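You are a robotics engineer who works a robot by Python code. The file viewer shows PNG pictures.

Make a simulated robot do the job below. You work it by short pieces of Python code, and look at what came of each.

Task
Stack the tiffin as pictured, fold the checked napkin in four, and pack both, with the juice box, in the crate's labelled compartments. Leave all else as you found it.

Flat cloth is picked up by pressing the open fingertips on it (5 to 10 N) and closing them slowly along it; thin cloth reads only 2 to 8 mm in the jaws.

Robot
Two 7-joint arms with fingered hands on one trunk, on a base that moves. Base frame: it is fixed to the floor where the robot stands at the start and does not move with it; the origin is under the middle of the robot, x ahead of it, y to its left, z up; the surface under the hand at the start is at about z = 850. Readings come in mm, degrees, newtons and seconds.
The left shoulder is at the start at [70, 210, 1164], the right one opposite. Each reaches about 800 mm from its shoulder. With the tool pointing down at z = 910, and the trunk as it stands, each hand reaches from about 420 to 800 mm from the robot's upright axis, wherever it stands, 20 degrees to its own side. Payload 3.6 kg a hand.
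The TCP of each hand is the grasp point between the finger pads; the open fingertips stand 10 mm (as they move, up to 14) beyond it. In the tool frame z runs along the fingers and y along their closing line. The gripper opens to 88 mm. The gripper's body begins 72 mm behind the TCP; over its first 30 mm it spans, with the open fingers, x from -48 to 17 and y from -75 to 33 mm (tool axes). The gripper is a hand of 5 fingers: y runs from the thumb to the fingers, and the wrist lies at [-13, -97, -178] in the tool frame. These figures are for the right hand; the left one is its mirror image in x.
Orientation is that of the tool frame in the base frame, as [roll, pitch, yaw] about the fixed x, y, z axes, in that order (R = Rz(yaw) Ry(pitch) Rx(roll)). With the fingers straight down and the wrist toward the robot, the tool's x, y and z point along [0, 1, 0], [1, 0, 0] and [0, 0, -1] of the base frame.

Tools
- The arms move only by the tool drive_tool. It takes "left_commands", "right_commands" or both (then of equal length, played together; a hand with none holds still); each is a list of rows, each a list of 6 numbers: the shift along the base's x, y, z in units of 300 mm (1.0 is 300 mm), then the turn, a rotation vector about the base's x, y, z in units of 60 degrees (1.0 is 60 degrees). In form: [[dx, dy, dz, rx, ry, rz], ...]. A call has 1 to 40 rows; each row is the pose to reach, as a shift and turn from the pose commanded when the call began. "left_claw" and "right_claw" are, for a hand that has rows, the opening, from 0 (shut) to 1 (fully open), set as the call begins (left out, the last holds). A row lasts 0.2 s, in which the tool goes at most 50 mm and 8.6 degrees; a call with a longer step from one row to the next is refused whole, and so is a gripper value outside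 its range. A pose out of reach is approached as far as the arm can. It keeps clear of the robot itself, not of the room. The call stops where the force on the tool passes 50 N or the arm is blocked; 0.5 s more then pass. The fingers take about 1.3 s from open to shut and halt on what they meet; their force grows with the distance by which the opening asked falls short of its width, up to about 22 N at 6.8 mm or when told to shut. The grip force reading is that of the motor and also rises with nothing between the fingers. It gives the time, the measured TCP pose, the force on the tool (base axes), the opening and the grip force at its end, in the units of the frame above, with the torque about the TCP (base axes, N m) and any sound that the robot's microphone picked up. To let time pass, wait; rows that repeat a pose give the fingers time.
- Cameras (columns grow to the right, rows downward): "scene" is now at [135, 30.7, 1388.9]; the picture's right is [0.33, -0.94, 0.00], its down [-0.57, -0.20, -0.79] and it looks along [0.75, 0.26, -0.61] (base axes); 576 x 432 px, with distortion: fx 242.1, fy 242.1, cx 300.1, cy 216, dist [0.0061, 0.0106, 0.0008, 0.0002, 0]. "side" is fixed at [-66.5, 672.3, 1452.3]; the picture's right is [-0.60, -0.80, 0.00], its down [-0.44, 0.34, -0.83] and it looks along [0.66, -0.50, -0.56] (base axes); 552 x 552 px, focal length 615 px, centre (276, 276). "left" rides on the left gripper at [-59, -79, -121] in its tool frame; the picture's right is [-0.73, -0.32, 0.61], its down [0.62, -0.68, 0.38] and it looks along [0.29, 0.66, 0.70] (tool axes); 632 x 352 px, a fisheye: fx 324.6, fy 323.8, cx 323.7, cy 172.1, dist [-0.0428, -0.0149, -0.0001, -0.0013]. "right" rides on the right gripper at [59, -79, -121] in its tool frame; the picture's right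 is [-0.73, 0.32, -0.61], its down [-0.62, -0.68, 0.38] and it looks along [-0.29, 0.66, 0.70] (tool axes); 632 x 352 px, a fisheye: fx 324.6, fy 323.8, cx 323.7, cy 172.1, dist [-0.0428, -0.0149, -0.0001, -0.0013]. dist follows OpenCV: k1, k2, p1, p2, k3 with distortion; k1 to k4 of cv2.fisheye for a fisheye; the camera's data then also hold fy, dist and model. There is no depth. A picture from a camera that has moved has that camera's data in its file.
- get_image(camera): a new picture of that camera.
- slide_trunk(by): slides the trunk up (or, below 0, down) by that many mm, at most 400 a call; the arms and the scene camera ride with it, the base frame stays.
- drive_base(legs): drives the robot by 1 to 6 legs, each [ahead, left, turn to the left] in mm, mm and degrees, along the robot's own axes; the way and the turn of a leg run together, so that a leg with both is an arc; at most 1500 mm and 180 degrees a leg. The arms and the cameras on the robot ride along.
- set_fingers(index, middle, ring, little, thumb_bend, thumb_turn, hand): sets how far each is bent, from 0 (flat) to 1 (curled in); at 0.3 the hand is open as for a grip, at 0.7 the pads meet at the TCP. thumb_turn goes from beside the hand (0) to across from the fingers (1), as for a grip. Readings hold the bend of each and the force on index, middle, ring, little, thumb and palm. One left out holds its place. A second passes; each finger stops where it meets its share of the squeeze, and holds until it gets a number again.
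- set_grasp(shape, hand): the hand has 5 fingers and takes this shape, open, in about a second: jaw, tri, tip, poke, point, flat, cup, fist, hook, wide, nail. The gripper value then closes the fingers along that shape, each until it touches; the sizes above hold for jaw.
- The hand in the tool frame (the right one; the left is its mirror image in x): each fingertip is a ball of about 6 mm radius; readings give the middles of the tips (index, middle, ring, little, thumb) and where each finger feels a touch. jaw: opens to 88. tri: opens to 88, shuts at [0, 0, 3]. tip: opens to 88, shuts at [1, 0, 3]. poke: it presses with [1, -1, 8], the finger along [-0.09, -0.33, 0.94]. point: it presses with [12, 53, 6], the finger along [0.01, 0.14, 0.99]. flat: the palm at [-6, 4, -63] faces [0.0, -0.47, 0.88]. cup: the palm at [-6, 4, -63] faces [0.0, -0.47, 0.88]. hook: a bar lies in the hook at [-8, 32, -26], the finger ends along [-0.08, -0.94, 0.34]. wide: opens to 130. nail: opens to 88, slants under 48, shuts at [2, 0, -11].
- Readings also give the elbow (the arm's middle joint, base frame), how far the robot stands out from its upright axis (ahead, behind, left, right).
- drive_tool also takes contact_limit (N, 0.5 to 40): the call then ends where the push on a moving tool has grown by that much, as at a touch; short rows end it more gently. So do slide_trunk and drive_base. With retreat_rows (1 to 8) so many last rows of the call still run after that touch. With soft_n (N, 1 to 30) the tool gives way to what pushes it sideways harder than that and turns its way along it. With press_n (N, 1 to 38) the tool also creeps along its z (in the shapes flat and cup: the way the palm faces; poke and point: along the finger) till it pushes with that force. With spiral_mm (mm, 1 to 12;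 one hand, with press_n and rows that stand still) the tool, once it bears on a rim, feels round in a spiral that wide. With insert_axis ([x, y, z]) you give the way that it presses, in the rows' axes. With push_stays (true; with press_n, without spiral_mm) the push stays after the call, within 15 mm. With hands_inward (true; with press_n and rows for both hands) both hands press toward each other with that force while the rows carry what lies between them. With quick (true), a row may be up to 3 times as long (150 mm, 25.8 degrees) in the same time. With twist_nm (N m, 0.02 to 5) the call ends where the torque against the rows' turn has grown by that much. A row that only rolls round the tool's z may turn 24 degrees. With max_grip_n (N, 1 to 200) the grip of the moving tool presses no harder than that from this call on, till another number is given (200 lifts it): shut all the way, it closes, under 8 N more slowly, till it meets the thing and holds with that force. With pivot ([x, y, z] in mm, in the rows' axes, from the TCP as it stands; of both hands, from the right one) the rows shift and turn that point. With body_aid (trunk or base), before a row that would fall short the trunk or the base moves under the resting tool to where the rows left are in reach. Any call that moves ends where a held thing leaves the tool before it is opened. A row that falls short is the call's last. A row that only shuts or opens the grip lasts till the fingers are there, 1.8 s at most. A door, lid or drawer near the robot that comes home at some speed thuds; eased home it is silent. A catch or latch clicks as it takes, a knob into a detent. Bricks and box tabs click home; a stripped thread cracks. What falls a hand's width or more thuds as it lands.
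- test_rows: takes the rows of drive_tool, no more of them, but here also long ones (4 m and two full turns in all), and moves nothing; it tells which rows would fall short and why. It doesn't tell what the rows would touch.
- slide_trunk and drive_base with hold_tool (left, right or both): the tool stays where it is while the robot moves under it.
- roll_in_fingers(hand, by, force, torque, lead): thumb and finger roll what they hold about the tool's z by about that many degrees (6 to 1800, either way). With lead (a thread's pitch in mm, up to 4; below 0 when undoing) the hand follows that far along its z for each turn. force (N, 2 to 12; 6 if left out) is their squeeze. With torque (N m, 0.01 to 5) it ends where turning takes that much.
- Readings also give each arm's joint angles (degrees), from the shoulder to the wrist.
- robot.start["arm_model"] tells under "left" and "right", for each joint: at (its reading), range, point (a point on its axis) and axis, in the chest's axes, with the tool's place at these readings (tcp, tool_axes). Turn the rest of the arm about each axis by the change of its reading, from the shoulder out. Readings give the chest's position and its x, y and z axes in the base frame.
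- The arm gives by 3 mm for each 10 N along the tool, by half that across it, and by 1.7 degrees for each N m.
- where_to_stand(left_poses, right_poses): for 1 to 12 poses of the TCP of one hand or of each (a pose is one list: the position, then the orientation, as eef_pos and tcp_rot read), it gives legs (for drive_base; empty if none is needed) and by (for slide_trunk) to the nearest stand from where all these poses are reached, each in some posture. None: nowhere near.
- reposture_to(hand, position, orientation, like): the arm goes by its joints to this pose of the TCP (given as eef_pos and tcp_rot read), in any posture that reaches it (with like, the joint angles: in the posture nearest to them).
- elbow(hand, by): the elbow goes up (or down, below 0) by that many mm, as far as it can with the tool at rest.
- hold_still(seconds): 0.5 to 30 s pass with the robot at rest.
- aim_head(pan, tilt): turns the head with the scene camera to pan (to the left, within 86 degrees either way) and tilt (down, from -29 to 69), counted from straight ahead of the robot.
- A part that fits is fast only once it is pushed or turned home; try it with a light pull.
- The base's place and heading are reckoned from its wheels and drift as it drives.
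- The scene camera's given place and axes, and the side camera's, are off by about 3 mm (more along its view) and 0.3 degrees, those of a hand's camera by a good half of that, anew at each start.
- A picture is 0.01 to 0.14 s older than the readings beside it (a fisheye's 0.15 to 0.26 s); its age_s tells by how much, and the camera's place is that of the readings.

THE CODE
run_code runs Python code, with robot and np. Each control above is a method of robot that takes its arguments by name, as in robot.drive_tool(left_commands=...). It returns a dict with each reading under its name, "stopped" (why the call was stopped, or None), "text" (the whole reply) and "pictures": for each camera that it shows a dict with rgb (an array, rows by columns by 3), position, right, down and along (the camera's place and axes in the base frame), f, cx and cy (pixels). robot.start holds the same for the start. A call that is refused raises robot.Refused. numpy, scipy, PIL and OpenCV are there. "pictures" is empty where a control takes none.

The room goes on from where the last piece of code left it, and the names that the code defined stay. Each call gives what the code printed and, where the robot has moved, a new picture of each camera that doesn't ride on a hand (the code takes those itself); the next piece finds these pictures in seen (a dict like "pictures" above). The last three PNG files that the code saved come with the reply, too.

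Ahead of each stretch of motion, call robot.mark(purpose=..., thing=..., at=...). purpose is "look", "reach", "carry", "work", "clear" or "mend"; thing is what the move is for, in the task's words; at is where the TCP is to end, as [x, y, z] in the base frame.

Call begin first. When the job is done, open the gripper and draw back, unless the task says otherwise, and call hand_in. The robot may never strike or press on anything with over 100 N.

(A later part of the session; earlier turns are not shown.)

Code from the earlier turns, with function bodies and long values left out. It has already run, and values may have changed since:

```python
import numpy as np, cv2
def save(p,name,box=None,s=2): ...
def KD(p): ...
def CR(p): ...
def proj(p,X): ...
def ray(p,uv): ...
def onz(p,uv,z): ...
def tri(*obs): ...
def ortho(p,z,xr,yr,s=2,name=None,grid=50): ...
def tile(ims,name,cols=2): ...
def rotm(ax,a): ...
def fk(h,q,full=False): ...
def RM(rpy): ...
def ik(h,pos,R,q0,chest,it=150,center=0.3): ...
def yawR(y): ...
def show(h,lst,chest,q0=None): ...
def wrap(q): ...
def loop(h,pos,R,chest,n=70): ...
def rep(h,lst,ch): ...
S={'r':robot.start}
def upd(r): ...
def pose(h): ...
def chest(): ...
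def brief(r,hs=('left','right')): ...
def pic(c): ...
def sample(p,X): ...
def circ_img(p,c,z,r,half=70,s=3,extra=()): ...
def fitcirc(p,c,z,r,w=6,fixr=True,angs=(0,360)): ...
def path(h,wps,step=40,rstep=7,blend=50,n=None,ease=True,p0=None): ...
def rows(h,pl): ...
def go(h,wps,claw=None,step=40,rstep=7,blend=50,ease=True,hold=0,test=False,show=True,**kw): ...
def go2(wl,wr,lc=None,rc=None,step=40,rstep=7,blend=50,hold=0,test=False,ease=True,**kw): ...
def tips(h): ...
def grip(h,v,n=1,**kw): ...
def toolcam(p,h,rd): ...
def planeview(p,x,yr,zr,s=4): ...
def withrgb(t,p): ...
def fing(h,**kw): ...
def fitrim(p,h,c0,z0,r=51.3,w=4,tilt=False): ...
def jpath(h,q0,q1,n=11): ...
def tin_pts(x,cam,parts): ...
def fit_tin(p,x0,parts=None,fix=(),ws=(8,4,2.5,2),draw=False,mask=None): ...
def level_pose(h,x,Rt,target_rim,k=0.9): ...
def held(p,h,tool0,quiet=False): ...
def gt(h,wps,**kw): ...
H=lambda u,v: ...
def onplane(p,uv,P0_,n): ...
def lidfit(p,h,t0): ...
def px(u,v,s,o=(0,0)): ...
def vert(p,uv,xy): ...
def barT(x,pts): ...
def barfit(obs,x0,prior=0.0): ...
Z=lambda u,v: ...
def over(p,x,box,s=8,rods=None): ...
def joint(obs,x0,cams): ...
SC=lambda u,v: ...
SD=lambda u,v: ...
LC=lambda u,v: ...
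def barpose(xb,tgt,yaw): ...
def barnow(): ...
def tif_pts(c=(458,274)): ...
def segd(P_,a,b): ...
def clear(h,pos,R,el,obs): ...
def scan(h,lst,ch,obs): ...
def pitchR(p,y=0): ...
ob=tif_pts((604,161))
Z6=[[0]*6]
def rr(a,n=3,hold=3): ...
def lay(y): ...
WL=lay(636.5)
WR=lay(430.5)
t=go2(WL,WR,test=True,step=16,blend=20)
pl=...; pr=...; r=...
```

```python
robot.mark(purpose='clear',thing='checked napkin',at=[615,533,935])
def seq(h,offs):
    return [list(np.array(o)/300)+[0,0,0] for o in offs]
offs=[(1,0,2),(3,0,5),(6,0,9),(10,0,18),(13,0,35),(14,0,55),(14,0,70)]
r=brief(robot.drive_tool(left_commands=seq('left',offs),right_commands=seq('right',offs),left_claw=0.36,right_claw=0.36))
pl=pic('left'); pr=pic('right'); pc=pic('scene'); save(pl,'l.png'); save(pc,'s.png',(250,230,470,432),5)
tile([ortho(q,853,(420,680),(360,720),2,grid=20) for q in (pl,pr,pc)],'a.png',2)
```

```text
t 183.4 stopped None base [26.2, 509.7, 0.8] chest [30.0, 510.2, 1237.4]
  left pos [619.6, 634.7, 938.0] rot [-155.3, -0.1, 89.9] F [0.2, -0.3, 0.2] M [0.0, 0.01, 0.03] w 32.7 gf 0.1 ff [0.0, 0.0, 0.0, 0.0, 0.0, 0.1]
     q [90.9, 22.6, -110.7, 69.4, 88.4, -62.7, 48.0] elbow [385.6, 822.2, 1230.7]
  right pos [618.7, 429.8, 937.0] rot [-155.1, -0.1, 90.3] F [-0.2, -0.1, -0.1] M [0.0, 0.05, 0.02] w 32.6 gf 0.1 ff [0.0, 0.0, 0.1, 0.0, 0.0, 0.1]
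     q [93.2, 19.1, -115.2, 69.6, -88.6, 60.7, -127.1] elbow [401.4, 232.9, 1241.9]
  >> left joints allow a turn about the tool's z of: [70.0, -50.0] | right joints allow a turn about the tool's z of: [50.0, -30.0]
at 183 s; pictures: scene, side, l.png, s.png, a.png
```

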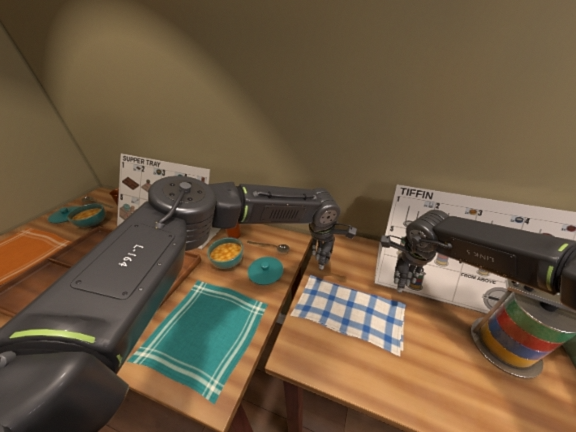

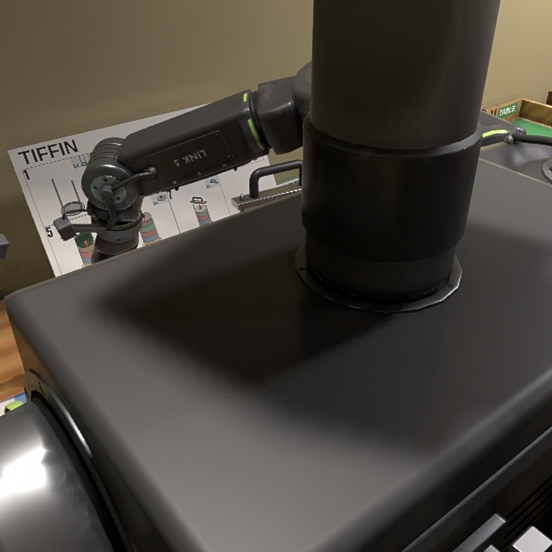

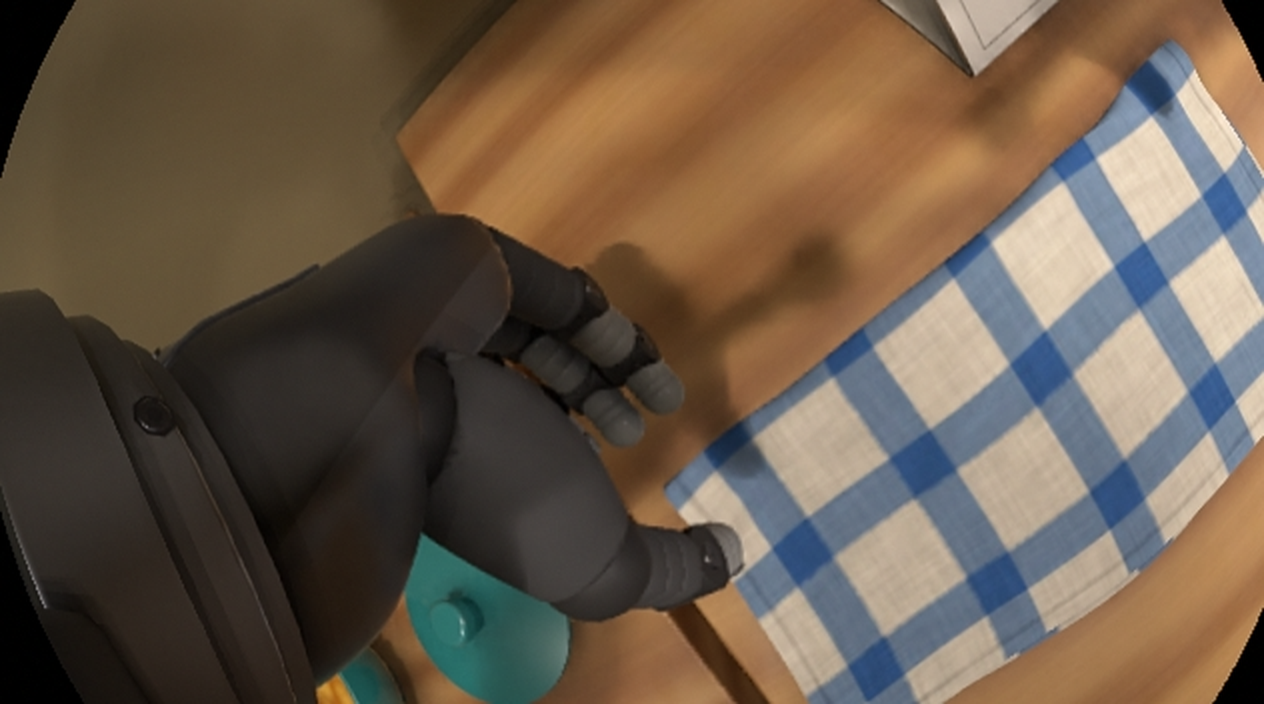

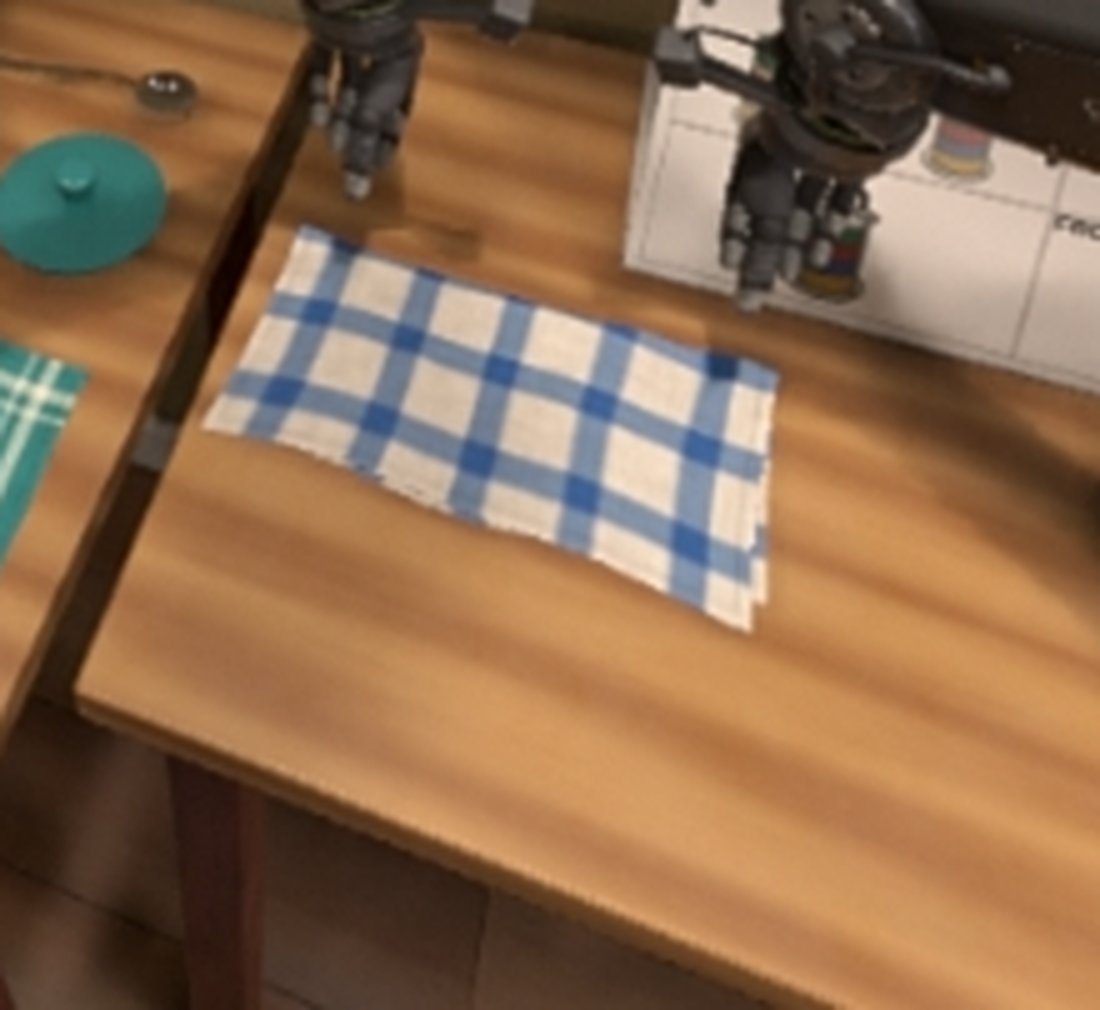

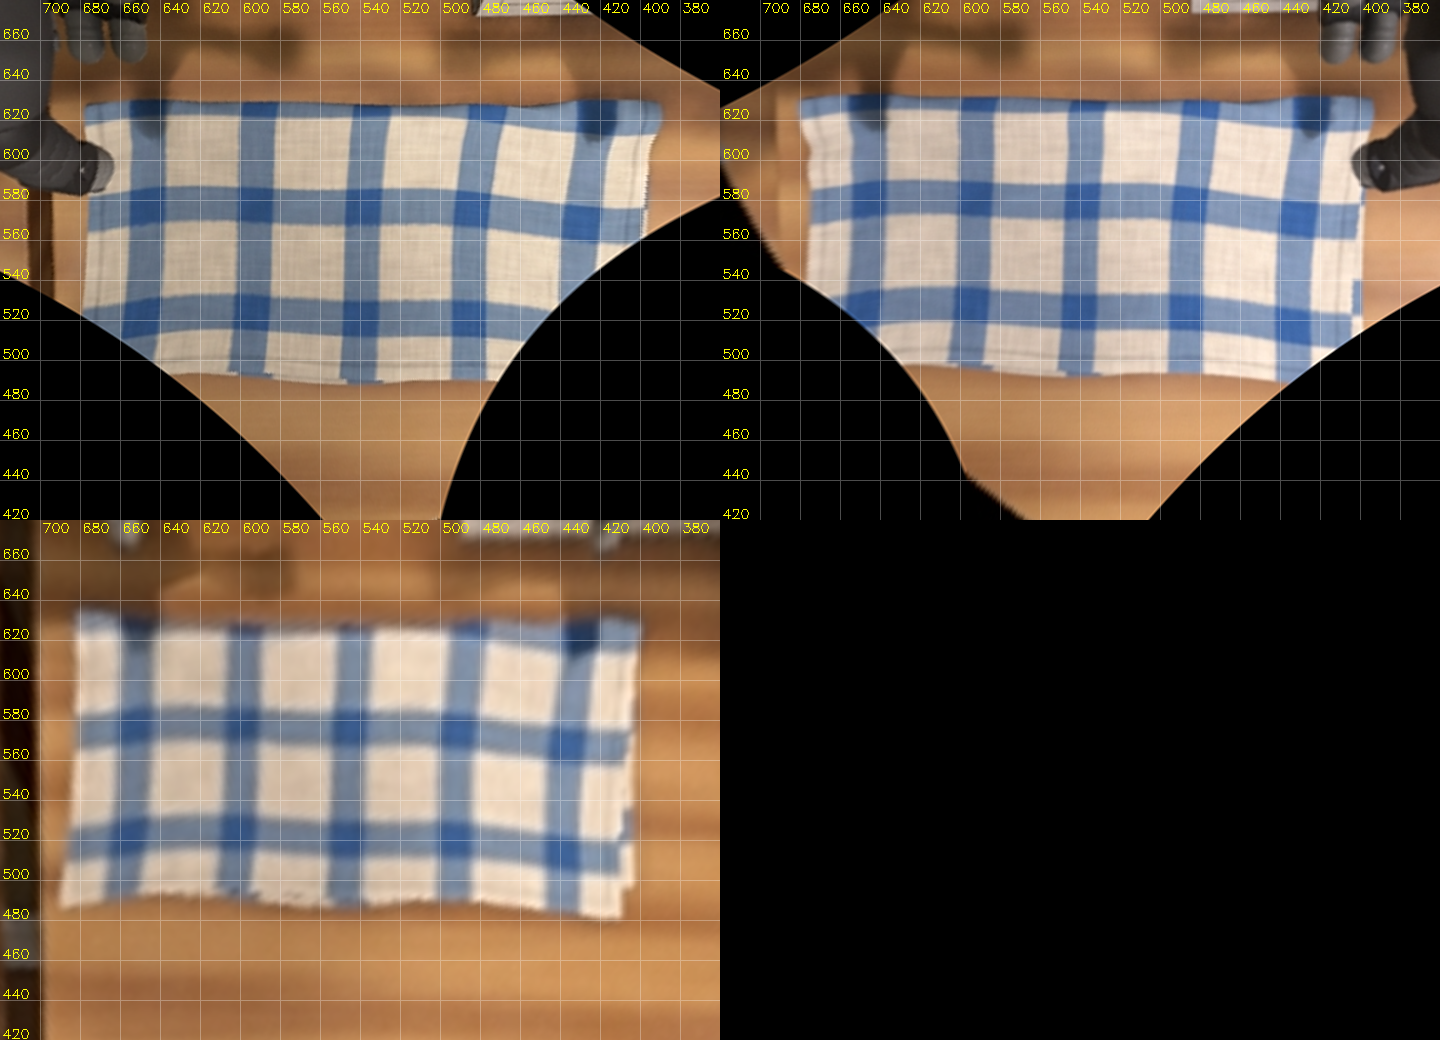

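```python
WL=[([520,640,945],-75),([507,570,915],-90),([507,537.5,885],-90)]
WR=[([600,435,945],75),([594,505,915],90),([594,538.5,885],90)]
t=go2(WL,WR,test=True)
t=go2(WL+[([507,537.5,861],-90),([450,537.5,1010],-90)],WR+[([594,538.5,861],90),([537,538.5,1010],90)],test=True)
for ch in [(-20,-60,1237),(10,-60,1237)]:
    print(ch); scan('right',[('start',[550,10,1040],90),('end',[550,-115,872],90)],ch,ob); scan('left',[('start',[465,10,1040],-90),('low',[465,0,975],-90),('end',[465,-115,872],-90)],ch,ob)
```

```text
right hand would fall short: row 9, 10, 11, 12, 13, 14, 15, 16, 17 (row 9: joint 7 at its end (1 is at the shoulder); short by 2.0 mm and 8.0 degrees; another posture of the arm reaches the last pose; with body_aid the robot looks for a place from which the rows are in reach)
left fingertips at the last pose, as now bent (base frame): [[503.0, 518.0, 883.0], [517.0, 518.0, 883.0], [531.0, 518.0, 886.0], [544.0, 515.0, 896.0], [508.0, 563.0, 884.0]]
right fingertips at the last pose, as now bent (base frame): [[589.0, 561.0, 882.0], [603.0, 561.0, 882.0], [617.0, 561.0, 885.0], [630.0, 563.0, 896.0], [594.0, 516.0, 883.0]]
right hand would fall short: row 9, 10, 11, 12, 13, 14, 15, 16, 17, 18, 19, 20, 21, 22 (row 9: joint 7 at its end (1 is at the shoulder); short by 2.0 mm and 8.0 degrees; another posture of the arm reaches the last pose; with body_aid the robot looks for a place from which the rows are in reach)
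left fingertips at the last pose, as now bent (base frame): [[446.0, 518.0, 1008.0], [460.0, 518.0, 1008.0], [474.0, 518.0, 1011.0], [487.0, 515.0, 1021.0], [451.0, 563.0, 1009.0]]
right fingertips at the last pose, as now bent (base frame): [[532.0, 561.0, 1007.0], [546.0, 561.0, 1007.0], [560.0, 561.0, 1010.0], [573.0, 563.0, 1021.0], [537.0, 516.0, 1008.0]]
(-20, -60, 1237)
   right start [(3, [345, -274, 1158], 33), (11, [352, -288, 1190], 33), (19, [355, -293, 1224], 33), (22, [355, -292, 1240], 33), (27, [354, -287, 1266], 33), (25, [350, -274, 1293], 33), (13, [345, -257, 1316], 33)]
   right end [(5, [294, -328, 1061], 159), (13, [305, -347, 1086], 159), (20, [317, -357, 1114], 159), (27, [327, -359, 1143], 159), (33, [337, -354, 1170], 159), (24, [344, -343, 1194], 159), (12, [350, -327, 1214], 159)]
   left start [(32, [295, 328, 1278], 104), (31, [295, 321, 1297], 104), (24, [295, 314, 1316], 104), (18, [295, 304, 1334], 104), (13, [295, 294, 1350], 104), (8, [295, 282, 1364], 104), (3, [294, 270, 1377], 104)]
   left low [(37, [306, 316, 1243], 74), (30, [309, 309, 1262], 74), (23, [312, 301, 1280], 74), (18, [314, 292, 1296], 74), (13, [315, 282, 1311], 74), (8, [316, 272, 1323], 74), (4, [317, 261, 1334], 74)]
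   left end [(3, [253, 164, 1008], 97), (38, [329, 219, 1136], 94), (36, [343, 210, 1174], 94), (24, [351, 194, 1206], 94), (16, [354, 177, 1229], 95), (9, [355, 161, 1246], 96), (3, [355, 145, 1259], 96)]
(10, -60, 1237)
   right start [(7, [374, -303, 1159], 33), (16, [380, -315, 1198], 33), (25, [382, -317, 1238], 33), (29, [378, -300, 1297], 33), (18, [373, -282, 1325], 33), (8, [365, -261, 1346], 33)]
   right end [(3, [302, -344, 1038], 159), (16, [323, -377, 1083], 159), (29, [344, -387, 1134], 159), (34, [361, -379, 1182], 159), (16, [373, -357, 1220], 159)]
   left start [(21, [314, 323, 1329], 104), (15, [314, 313, 1346], 104), (10, [314, 302, 1361], 104), (6, [313, 291, 1375], 104)]
   left low [(6, [292, 314, 1091], 74), (17, [303, 331, 1136], 74), (26, [314, 338, 1180], 74), (36, [323, 335, 1224], 74), (29, [330, 323, 1265], 74), (17, [335, 305, 1301], 74), (8, [338, 285, 1328], 74)]
   left end [(6, [278, 192, 1008], 97), (21, [380, 201, 1218], 91), (14, [384, 183, 1240], 92), (9, [384, 169, 1254], 93), (5, [384, 157, 1265], 94)]
at 183 s; pictures: scene, side
```

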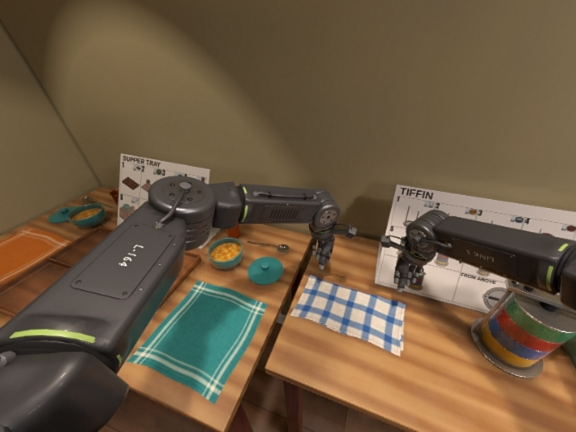

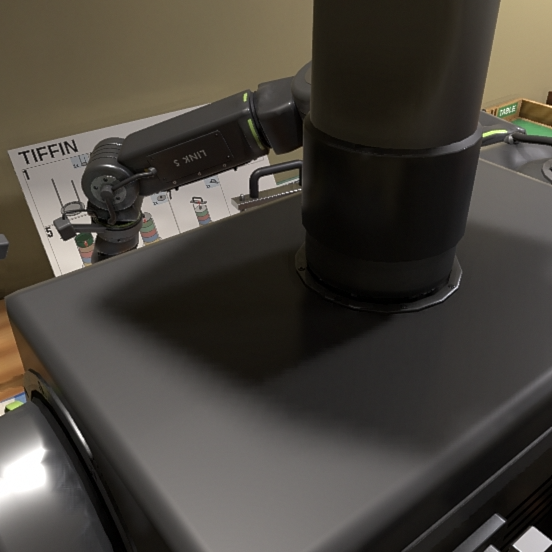

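```python
ch=chest(); q0=np.array(S['r']['right_joint angles'])
for tg in ([580,470,960],):
    o=[a for a in loop('right',tg,yawR(90),ch) if a[0]>15]
    for a in o[:7]: print(round(a[0]),a[1].round(0),a[2].round(0))
b=max(o,key=lambda a:a[0])[1]
def flip(a): a=a.copy(); a[4]+=180;a[5]*=-1;a[6]+=180; return wrap(a)
for q1 in (b,flip(b)):
    print(q1); jpath('right',q0,q1)
```

```text
20 [ 100.   23. -127.   76.  -31.   40.  109.] [ 392.  206. 1270.]
26 [  97.   25. -121.   76.  -39.   42.  114.] [ 391.  197. 1256.]
33 [  93.   26. -114.   76.  -47.   45.  118.] [ 389.  190. 1240.]
33 [  89.   28. -107.   76.  -54.   48.  122.] [ 386.  184. 1224.]
30 [  85.   29. -100.   76.  -61.   51.  124.] [ 383.  180. 1206.]
26 [ 80.  29. -92.  76. -68.  55. 127.] [ 380.  179. 1187.]
22 [ 75.  29. -85.  76. 106. -59. -52.] [ 376.  179. 1168.]
[  92.6    26.59 -113.81   75.85  -47.13   45.15  118.33]
0.0 [618. 426. 940.] z [-0.42  0.   -0.91] y [ 0.91  0.   -0.42] elbow [ 400.  228. 1242.]
0.1 [618. 447. 943.] z [-0.39  0.32 -0.86] y [ 0.81 -0.32 -0.49] elbow [ 399.  224. 1242.]
0.2 [623. 462. 948.] z [-0.25  0.58 -0.77] y [ 0.57 -0.56 -0.6 ] elbow [ 398.  220. 1242.]
0.3 [630. 471. 952.] z [-0.02  0.74 -0.68] y [ 0.22 -0.66 -0.72] elbow [ 397.  216. 1241.]
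0.4 [637. 472. 956.] z [ 0.23  0.76 -0.61] y [-0.17 -0.58 -0.8 ] elbow [ 396.  212. 1241.]
0.5 [640. 469. 956.] z [ 0.46  0.67 -0.59] y [-0.5  -0.35 -0.79] elbow [ 395.  208. 1241.]
0.6 [638. 463. 955.] z [ 0.6   0.49 -0.64] y [-0.72 -0.01 -0.69] elbow [ 394.  205. 1240.]
0.7 [629. 458. 953.] z [ 0.62  0.28 -0.74] y [-0.78  0.36 -0.51] elbow [ 392.  201. 1240.]
0.8 [615. 457. 951.] z [ 0.5   0.1  -0.86] y [-0.65  0.7  -0.3 ] elbow [ 391.  197. 1240.]
0.9 [597. 460. 953.] z [ 0.28 -0.01 -0.96] y [-0.37  0.92 -0.11] elbow [ 390.  193. 1239.]
1.0 [580. 470. 960.] z [ 0.  0. -1.] y [-0.  1.  0.] elbow [ 388.  189. 1239.]
[  92.6    26.59 -113.81   75.85  132.87  -45.15  -61.67]
0.0 [618. 426. 940.] z [-0.42  0.   -0.91] y [ 0.91  0.   -0.42] elbow [ 400.  228. 1242.]
0.1 [597. 499. 960.] z [-0.5   0.46 -0.74] y [ 0.82 -0.03 -0.57] elbow [ 399.  224. 1242.]
0.2 [ 602.  555. 1004.] z [-0.41  0.81 -0.41] y [ 0.68 -0.02 -0.73] elbow [ 398.  220. 1242.]
0.3 [ 632.  582. 1054.] z [-0.15  0.99 -0.05] y [ 0.49  0.03 -0.87] elbow [ 397.  216. 1241.]
0.4 [ 678.  577. 1090.] z [0.23 0.95 0.22] y [ 0.27  0.15 -0.95] elbow [ 396.  212. 1241.]
0.5 [ 723.  548. 1099.] z [0.62 0.73 0.29] y [ 0.05  0.34 -0.94] elbow [ 395.  208. 1241.]
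0.6 [ 751.  506. 1077.] z [0.9  0.42 0.14] y [-0.12  0.54 -0.83] elbow [ 394.  205. 1240.]
0.7 [ 749.  469. 1035.] z [ 0.98  0.12 -0.19] y [-0.21  0.74 -0.64] elbow [ 392.  201. 1240.]
0.8 [713. 449. 988.] z [ 0.82 -0.07 -0.57] y [-0.21  0.89 -0.41] elbow [ 391.  197. 1240.]
0.9 [652. 450. 958.] z [ 0.46 -0.11 -0.88] y [-0.13  0.97 -0.18] elbow [ 390.  193. 1239.]
1.0 [580. 470. 960.] z [ 0.  0. -1.] y [0. 1. 0.] elbow [ 388.  189. 1239.]
at 183 s; pictures: none, as the robot has not moved
```

```python
def track(h,q,lst):
    for nm,p_,y,ch in lst:
        q,e,m,j,el=ik(h,p_,yawR(y) if np.isscalar(y) else y,q,np.array(ch,float),it=50,center=0.15)
        print(f'{h:5s} {nm:8s} err {e:5.1f} margin {m:3.0f} j{j}',q.round(0),el.round(0))
    return q
c1=(28,510,1237);c2=(-20,-60,1237);c3=(150,-60,1260)
track('right',b,[('pinch',[594,538,861],90,c1),('up',[560,538,1040],90,c1),('start',[550,10,1040],90,c2),('low',[550,10,975],90,c2),('end',[550,-115,872],90,c2),('mid',[620,-200,1050],70,c3),('juice90',[762,-220,935],90,c3),('juice60',[762,-220,935],60,c3),('juiceup',[640,-65,1020],80,c3),('juicein',[640,-65,940],80,c3),('juice0',[762,-220,935],0,c3)])
track('left',S['r']['left_joint angles'],[('mid',[540,600,920],-60,c1),('pinch',[507,538,861],-90,c1),('up',[473,538,1040],-90,c1),('start',[465,10,1040],-90,c2),('end',[465,-115,872],-90,c2),('mid',[500,100,1150],-40,c3),('tif',[604,161,1078],-4,c3),('tif up',[604,161,1160],-4,c3),('over',[762,-65,1160],-10,c3),('in',[762,-65,1082],-10,c3)]);
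```

```text
right pinch    err   0.0 margin  31 j2 [  77.    8. -110.   50.  -48.   45.  110.] [ 393.  281. 1159.]
right up       err   0.0 margin  34 j6 [ 101.   19. -111.   79.  -48.   47.  132.] [ 390.  222. 1285.]
right start    err   0.0 margin  28 j6 [  97.    8. -108.   60.  -46.   53.  127.] [ 354. -286. 1266.]
right low      err   0.0 margin  30 j2 [  90.    7. -109.   57.  -48.   49.  123.] [ 355. -280. 1227.]
right end      err   0.0 margin  33 j6 [  78.   21. -108.   58.  -49.   48.  106.] [ 336. -355. 1168.]
right mid      err   0.0 margin  19 j7 [ 112.   53. -125.  112.  -66.   35.  153.] [ 414. -501. 1323.]
right juice90  err   0.0 margin  17 j6 [  81.   25. -106.   43.  -41.   64.   92.] [ 503. -374. 1206.]
right juice60  err   0.0 margin  31 j3 [  87.   34. -116.   68.  -51.   34.  131.] [ 484. -424. 1236.]
right juiceup  err   0.0 margin  22 j7 [ 106.   27. -123.   98.  -59.   29.  150.] [ 496. -388. 1322.]
right juicein  err   0.0 margin  22 j3 [  95.   24. -125.   93.  -64.   23.  148.] [ 507. -376. 1271.]
right juice0   err  77.0 margin   0 j3 [ 100.   27. -147.   73.  -28.    6.  172.] [ 498. -396. 1286.]
left  mid      err   0.0 margin  37 j3 [  86.   42. -110.   99.   84.  -31.   -2.] [ 339.  905. 1211.]
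left  pinch    err   0.0 margin  43 j6 [  74.   31. -104.   86.  106.  -38.  -49.] [ 361.  851. 1156.]
left  up       err   0.0 margin  33 j6 [  96.   39. -101.  108.  110.  -48.  -30.] [ 350.  891. 1258.]
left  start    err   0.0 margin  28 j6 [ 94.  42. -99.  99. 117. -53. -43.] [ 294.  332. 1252.]
left  end      err   0.0 margin  41 j2 [  76.   18. -106.   79.  105.  -37.  -41.] [ 338.  214. 1160.]
left  mid      err   9.0 margin   0 j4 [113.  74. -96. 144.  89. -63.  33.] [ 320.  436. 1302.]
left  tif      err   0.0 margin  11 j4 [ 105.   69. -108.  133.   57.  -67.   68.] [ 351.  425. 1288.]
left  tif up   err   0.0 margin   9 j6 [ 121.   68. -108.  131.   73.  -72.   62.] [ 343.  422. 1326.]
left  over     err   0.0 margin  20 j6 [ 112.   15. -108.   81.   81.  -61.   61.] [ 502.  203. 1365.]
left  in       err   0.0 margin  26 j6 [ 106.   15. -113.   83.   73.  -55.   68.] [ 513.  201. 1332.]
at 183 s; pictures: none, as the robot has not moved
```

```python
robot.mark(purpose='reach',thing='checked napkin',at=[550,538,861])
gt('left',[([512,640,935],-90)],claw=0.57)
brief(robot.reposture_to(hand='right',position=[590,465,950],orientation=[180,0,180],like=[92,25,-114,73,-47,45,118]),('right',))
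WL=[([507,570,915],-90),([507,537.5,885],-90)]
WR=[([594,510,918],90),([594,538.5,885],90)]
t=go2(WL,WR,test=True,step=25)
t2=go2(WL+[([507,537.5,861],-90),([470,537.5,1020],-90)],WR+[([594,538.5,861],90),([557,538.5,1020],90)],test=True)
```

```text
t 186.9 stopped None base [26.2, 509.7, 0.8] chest [29.6, 510.0, 1235.7]
  left pos [514.2, 642.1, 933.9] rot [-179.8, -0.1, 0.0] F [-0.2, 0.0, 0.1] M [0.0, 0.02, 0.0] w 48.7 gf 0.1 ff [0.1, 0.1, 0.0, 0.0, 0.0, 0.0]
     q [78.4, 47.1, -95.7, 94.9, 111.1, -51.5, -55.7] elbow [312.6, 929.1, 1187.6]
  >> left joints allow a turn about the tool's z of: [80.0, -210.0]
t 190.9 stopped None base [26.2, 509.7, 0.8] chest [29.4, 510.1, 1237.5]
  right pos [589.9, 464.6, 949.9] rot [-179.9, -0.2, 179.9] F [-0.1, -0.6, 0.9] M [-0.02, -0.04, -0.02] w 32.6 gf 0.0 ff [0.0, 0.0, 0.0, 0.1, 0.1, 0.0]
     q [91.8, 26.2, -114.4, 72.8, -45.3, 45.7, 115.3] elbow [388.3, 195.4, 1235.1]
every row is in reach
left fingertips at the last pose, as now bent (base frame): [[501.0, 506.0, 884.0], [515.0, 506.0, 884.0], [529.0, 506.0, 887.0], [542.0, 504.0, 897.0], [506.0, 568.0, 885.0]]
right fingertips at the last pose, as now bent (base frame): [[589.0, 561.0, 882.0], [603.0, 561.0, 882.0], [617.0, 561.0, 885.0], [630.0, 563.0, 895.0], [594.0, 516.0, 883.0]]
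every row is in reach
left fingertips at the last pose, as now bent (base frame): [[464.0, 506.0, 1019.0], [478.0, 506.0, 1019.0], [492.0, 506.0, 1022.0], [505.0, 504.0, 1032.0], [469.0, 568.0, 1020.0]]
right fingertips at the last pose, as now bent (base frame): [[552.0, 561.0, 1017.0], [566.0, 561.0, 1017.0], [580.0, 561.0, 1020.0], [593.0, 563.0, 1030.0], [557.0, 516.0, 1018.0]]
at 191 s; pictures: scene, side
```

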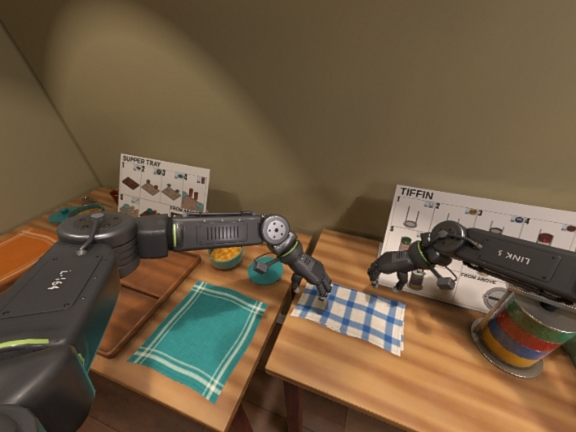

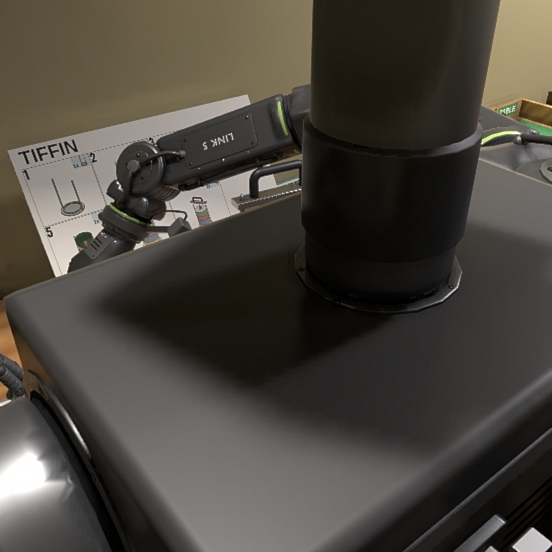

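```python
r=go2(WL,WR,step=25,lc=0.62,rc=0.62)
pl=pic('left'); pr=pic('right'); save(pl,'l.png'); save(pr,'r.png')
tile([ortho(q,853,(460,660),(380,700),2.2,grid=20) for q in (pl,pr)],'a.png',2)
```

```text
t 192.9 stopped None base [26.2, 509.7, 0.8] chest [29.8, 508.9, 1238.1]
  left pos [506.1, 537.2, 885.5] rot [-180.0, 0.1, 0.1] F [0.1, -0.7, 0.3] M [-0.02, 0.0, 0.0] w 53.5 gf 0.0 ff [0.0, 0.1, 0.1, 0.0, 0.0, 0.0]
     q [74.5, 31.2, -100.0, 89.4, 102.6, -42.0, -44.4] elbow [354.2, 859.8, 1161.8]
  right pos [595.1, 540.0, 885.8] rot [179.9, 0.0, -180.0] F [0.4, 0.5, -0.1] M [0.0, 0.0, 0.01] w 53.3 gf 0.1 ff [0.1, 0.0, 0.0, 0.1, 0.0, 0.0]
     q [82.2, 11.8, -113.6, 57.7, -45.3, 42.1, 113.5] elbow [399.6, 271.6, 1183.8]
  >> left joints allow a turn about the tool's z of: [70.0, -10.0] | right joints allow a turn about the tool's z of: [30.0, -30.0]
at 193 s; pictures: scene, side, l.png, r.png, a.png
```

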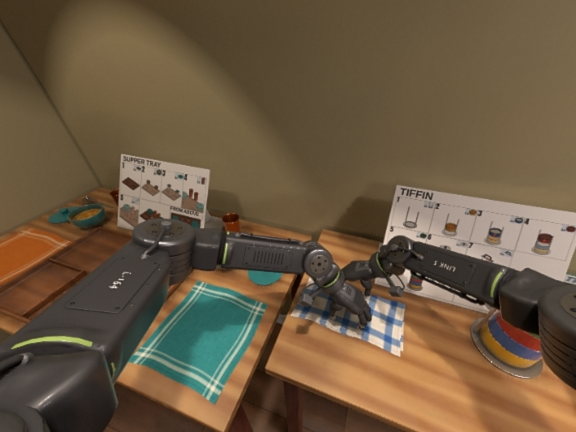

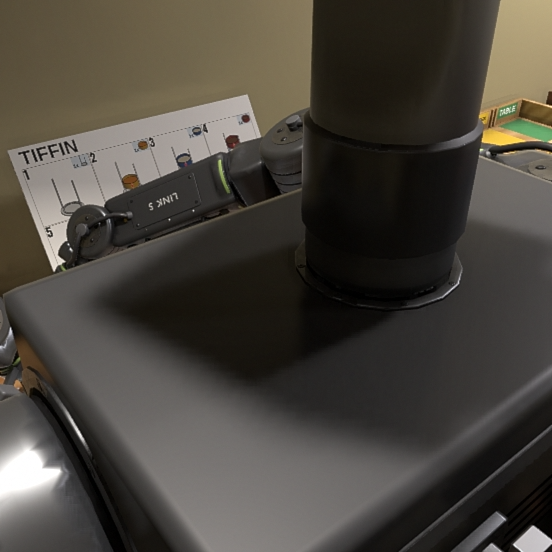

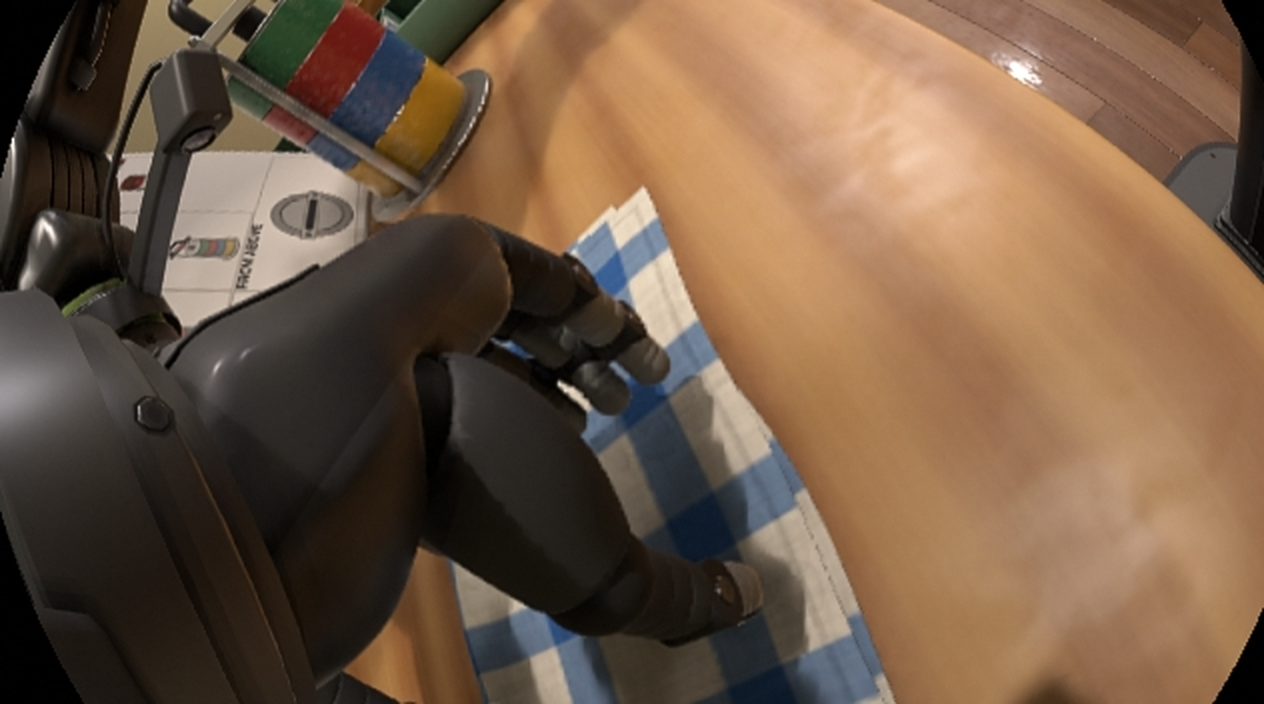

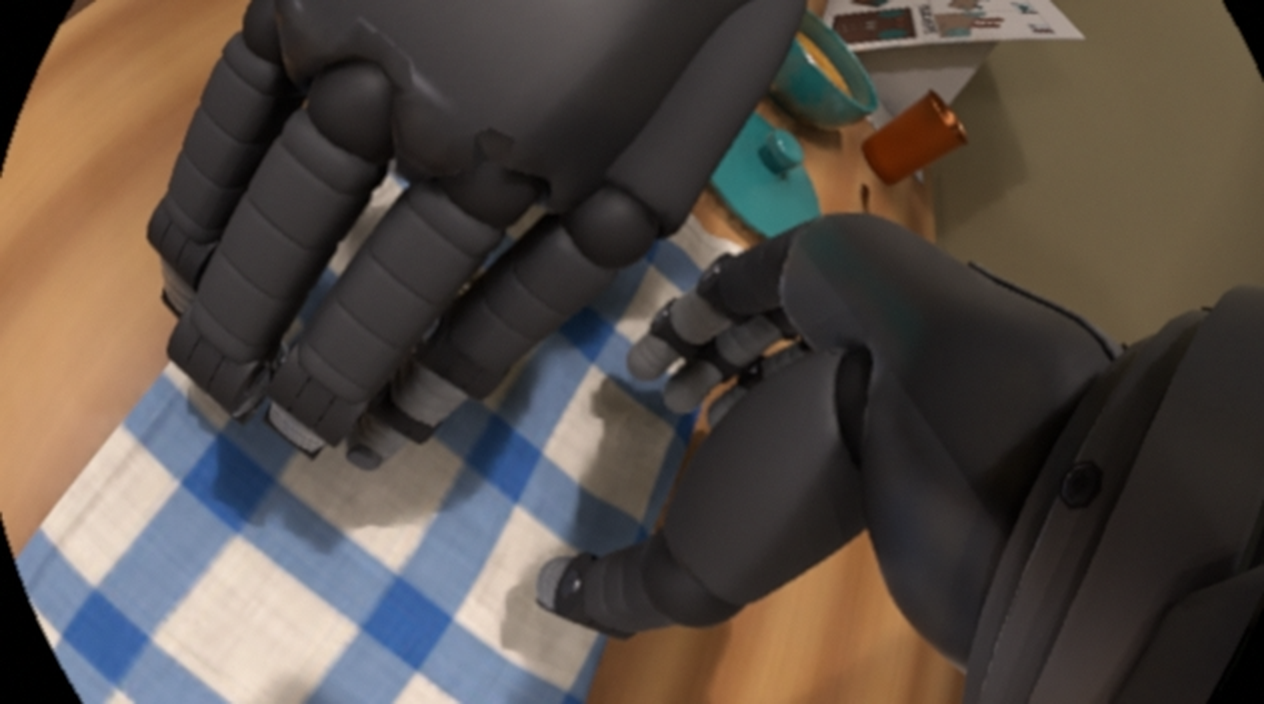

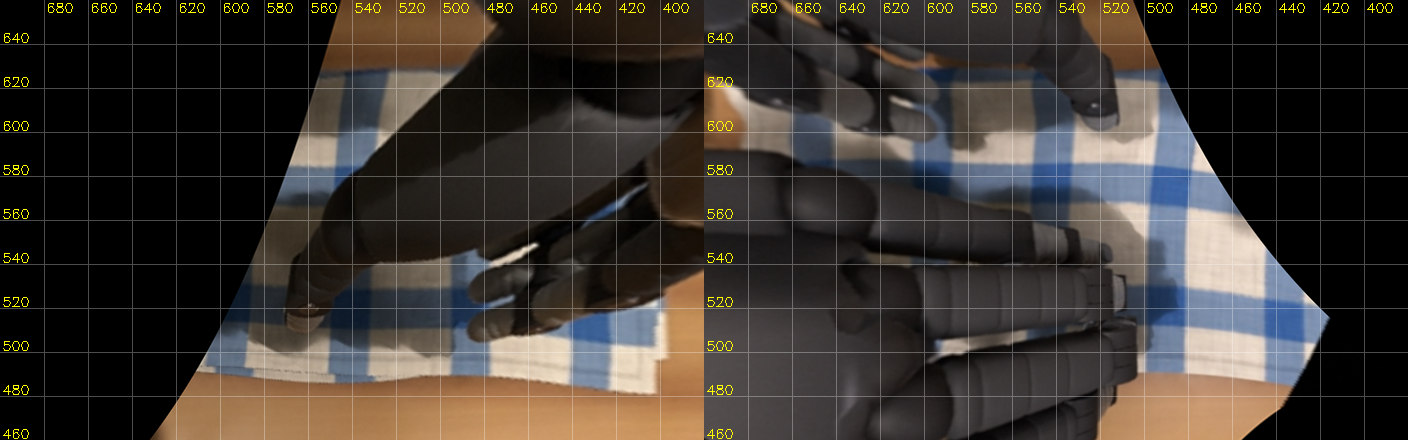

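```python
go2([([506,540,865],-90)],[([595,540.5,865],90)],step=10)
r=brief(robot.drive_tool(left_commands=Z6*6,right_commands=Z6*6,press_n=8))
for h in ('left','right'):
    pos,R=pose(h); M=R.T@np.array(r[h+'_moment']); F=R.T@np.array(r[h+'_contact_force']); print(h,'centre of push along closing line',1000*M[0]/F[2], r[h+'_fingertips'])
```

```text
t 194.2 stopped None base [26.2, 509.7, 0.8] chest [30.0, 509.0, 1238.1]
  left pos [507.4, 540.9, 866.9] rot [179.9, 0.1, 0.1] F [-0.8, 0.1, 0.0] M [0.04, 0.05, 0.02] w 53.5 gf 0.0 ff [0.0, 0.1, 0.1, 0.0, 0.0, 0.0]
     q [72.1, 30.6, -99.7, 86.9, 102.7, -41.3, -47.2] elbow [350.3, 855.4, 1149.1]
  right pos [595.0, 540.2, 864.0] rot [179.9, 0.1, -180.0] F [0.2, -0.7, -0.3] M [0.01, -0.03, 0.0] w 53.3 gf 0.1 ff [0.1, 0.1, 0.0, 0.0, 0.1, 0.0]
     q [79.3, 10.6, -113.1, 54.3, -45.2, 41.9, 111.0] elbow [401.1, 276.2, 1173.3]
  >> left joints allow a turn about the tool's z of: [70.0, -10.0] | right joints allow a turn about the tool's z of: [30.0, -20.0]
t 196.1 stopped None base [26.2, 509.7, 0.8] chest [26.6, 510.1, 1239.3]
  left pos [506.3, 539.1, 860.1] rot [179.6, -0.1, 0.2] F [-1.3, 0.3, 7.9] M [-0.1, -0.01, 0.05] w 53.5 gf 0.0 ff [0.0, 0.0, 0.1, 0.0, 0.0, 0.1]
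     q [70.9, 30.1, -99.3, 85.7, 102.7, -40.9, -48.3] elbow [350.6, 854.6, 1143.0]
  right pos [594.3, 542.0, 860.2] rot [179.9, 0.4, 180.0] F [0.1, 0.3, 9.4] M [0.02, -0.02, 0.0] w 56.8 gf 4.3 ff [0.1, 0.0, 0.0, 0.0, 0.1, 0.0]
     q [78.3, 9.9, -112.7, 52.6, -45.1, 42.2, 110.0] elbow [398.5, 283.1, 1168.3]
  >> left joints allow a turn about the tool's z of: [70.0, -10.0] | right joints allow a turn about the tool's z of: [30.0, -20.0]
left centre of push along closing line 12.644799421776987 [[-4.4, 32.9, 3.1], [8.6, 33.3, 2.5], [23.2, 32.3, -0.2], [36.1, 34.1, -10.2], [-0.4, -33.6, 1.9]]
right centre of push along closing line 2.12793939176671 [[4.8, 32.4, 2.8], [-9.4, 31.6, 2.8], [-22.2, 33.9, -0.1], [-35.2, 34.8, -9.8], [0.5, -35.0, 3.0]]
at 196 s; pictures: scene, side
```

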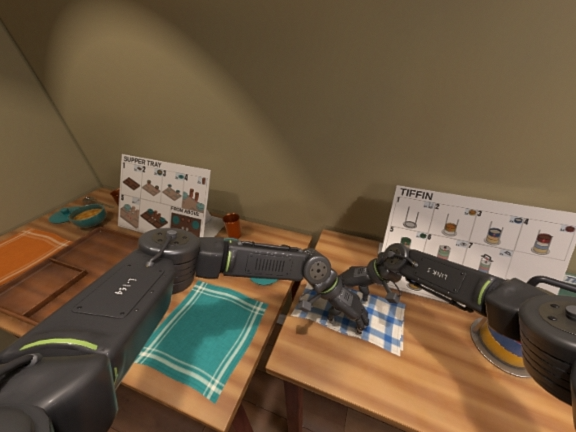

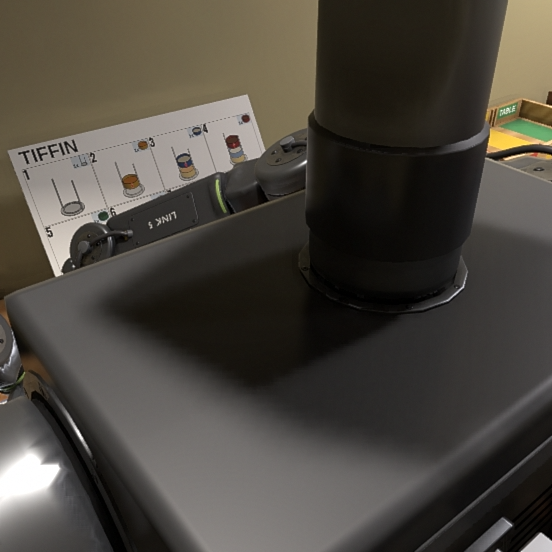

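```python
robot.mark(purpose='work',thing='checked napkin',at=[550,540,861])
r=brief(robot.drive_tool(left_commands=Z6*8,right_commands=Z6*8,press_n=8,left_claw=0.0,right_claw=0.0,max_grip_n=7.5))
print(r['left_fingertips'],r['right_fingertips'])
pl=pic('left'); pr=pic('right'); save(pl,'l.png'); save(pr,'r.png'); save(pic('scene'),'s.png',(270,240,430,380),7)
```

```text
t 198.3 stopped None base [26.3, 509.7, 0.8] chest [27.1, 509.5, 1240.3]
  left pos [506.9, 540.4, 861.4] rot [179.9, 0.1, 0.0] F [0.1, 0.6, 9.3] M [0.11, -0.02, -0.04] w 8.7 gf 0.1 ff [0.0, 0.1, 0.1, 0.0, 0.0, 0.1]
     q [71.2, 30.0, -99.4, 85.7, 102.6, -41.2, -47.9] elbow [352.4, 853.1, 1147.9]
  right pos [593.5, 541.2, 858.5] rot [179.8, 0.2, 179.9] F [0.9, 1.2, 5.2] M [0.01, 0.01, -0.02] w 14.4 gf 7.7 ff [0.0, 0.1, 0.0, 0.1, 0.0, 0.0]
     q [78.2, 9.9, -112.7, 52.6, -45.0, 42.1, 110.0] elbow [397.0, 279.1, 1161.9]
  >> left joints allow a turn about the tool's z of: [70.0, -10.0] | right joints allow a turn about the tool's z of: [30.0, -20.0]
[[-4.9, 10.2, 2.3], [9.6, 4.8, 3.2], [23.8, 6.7, -0.3], [36.0, 7.5, -10.0], [-0.1, -15.1, 3.3]] [[3.5, 6.6, 0.9], [-9.0, 8.7, 1.7], [-22.6, 6.5, 0.4], [-36.6, 9.0, -9.7], [1.1, -6.0, -1.6]]
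at 200 s; pictures: scene, side, l.png, r.png, s.png
```

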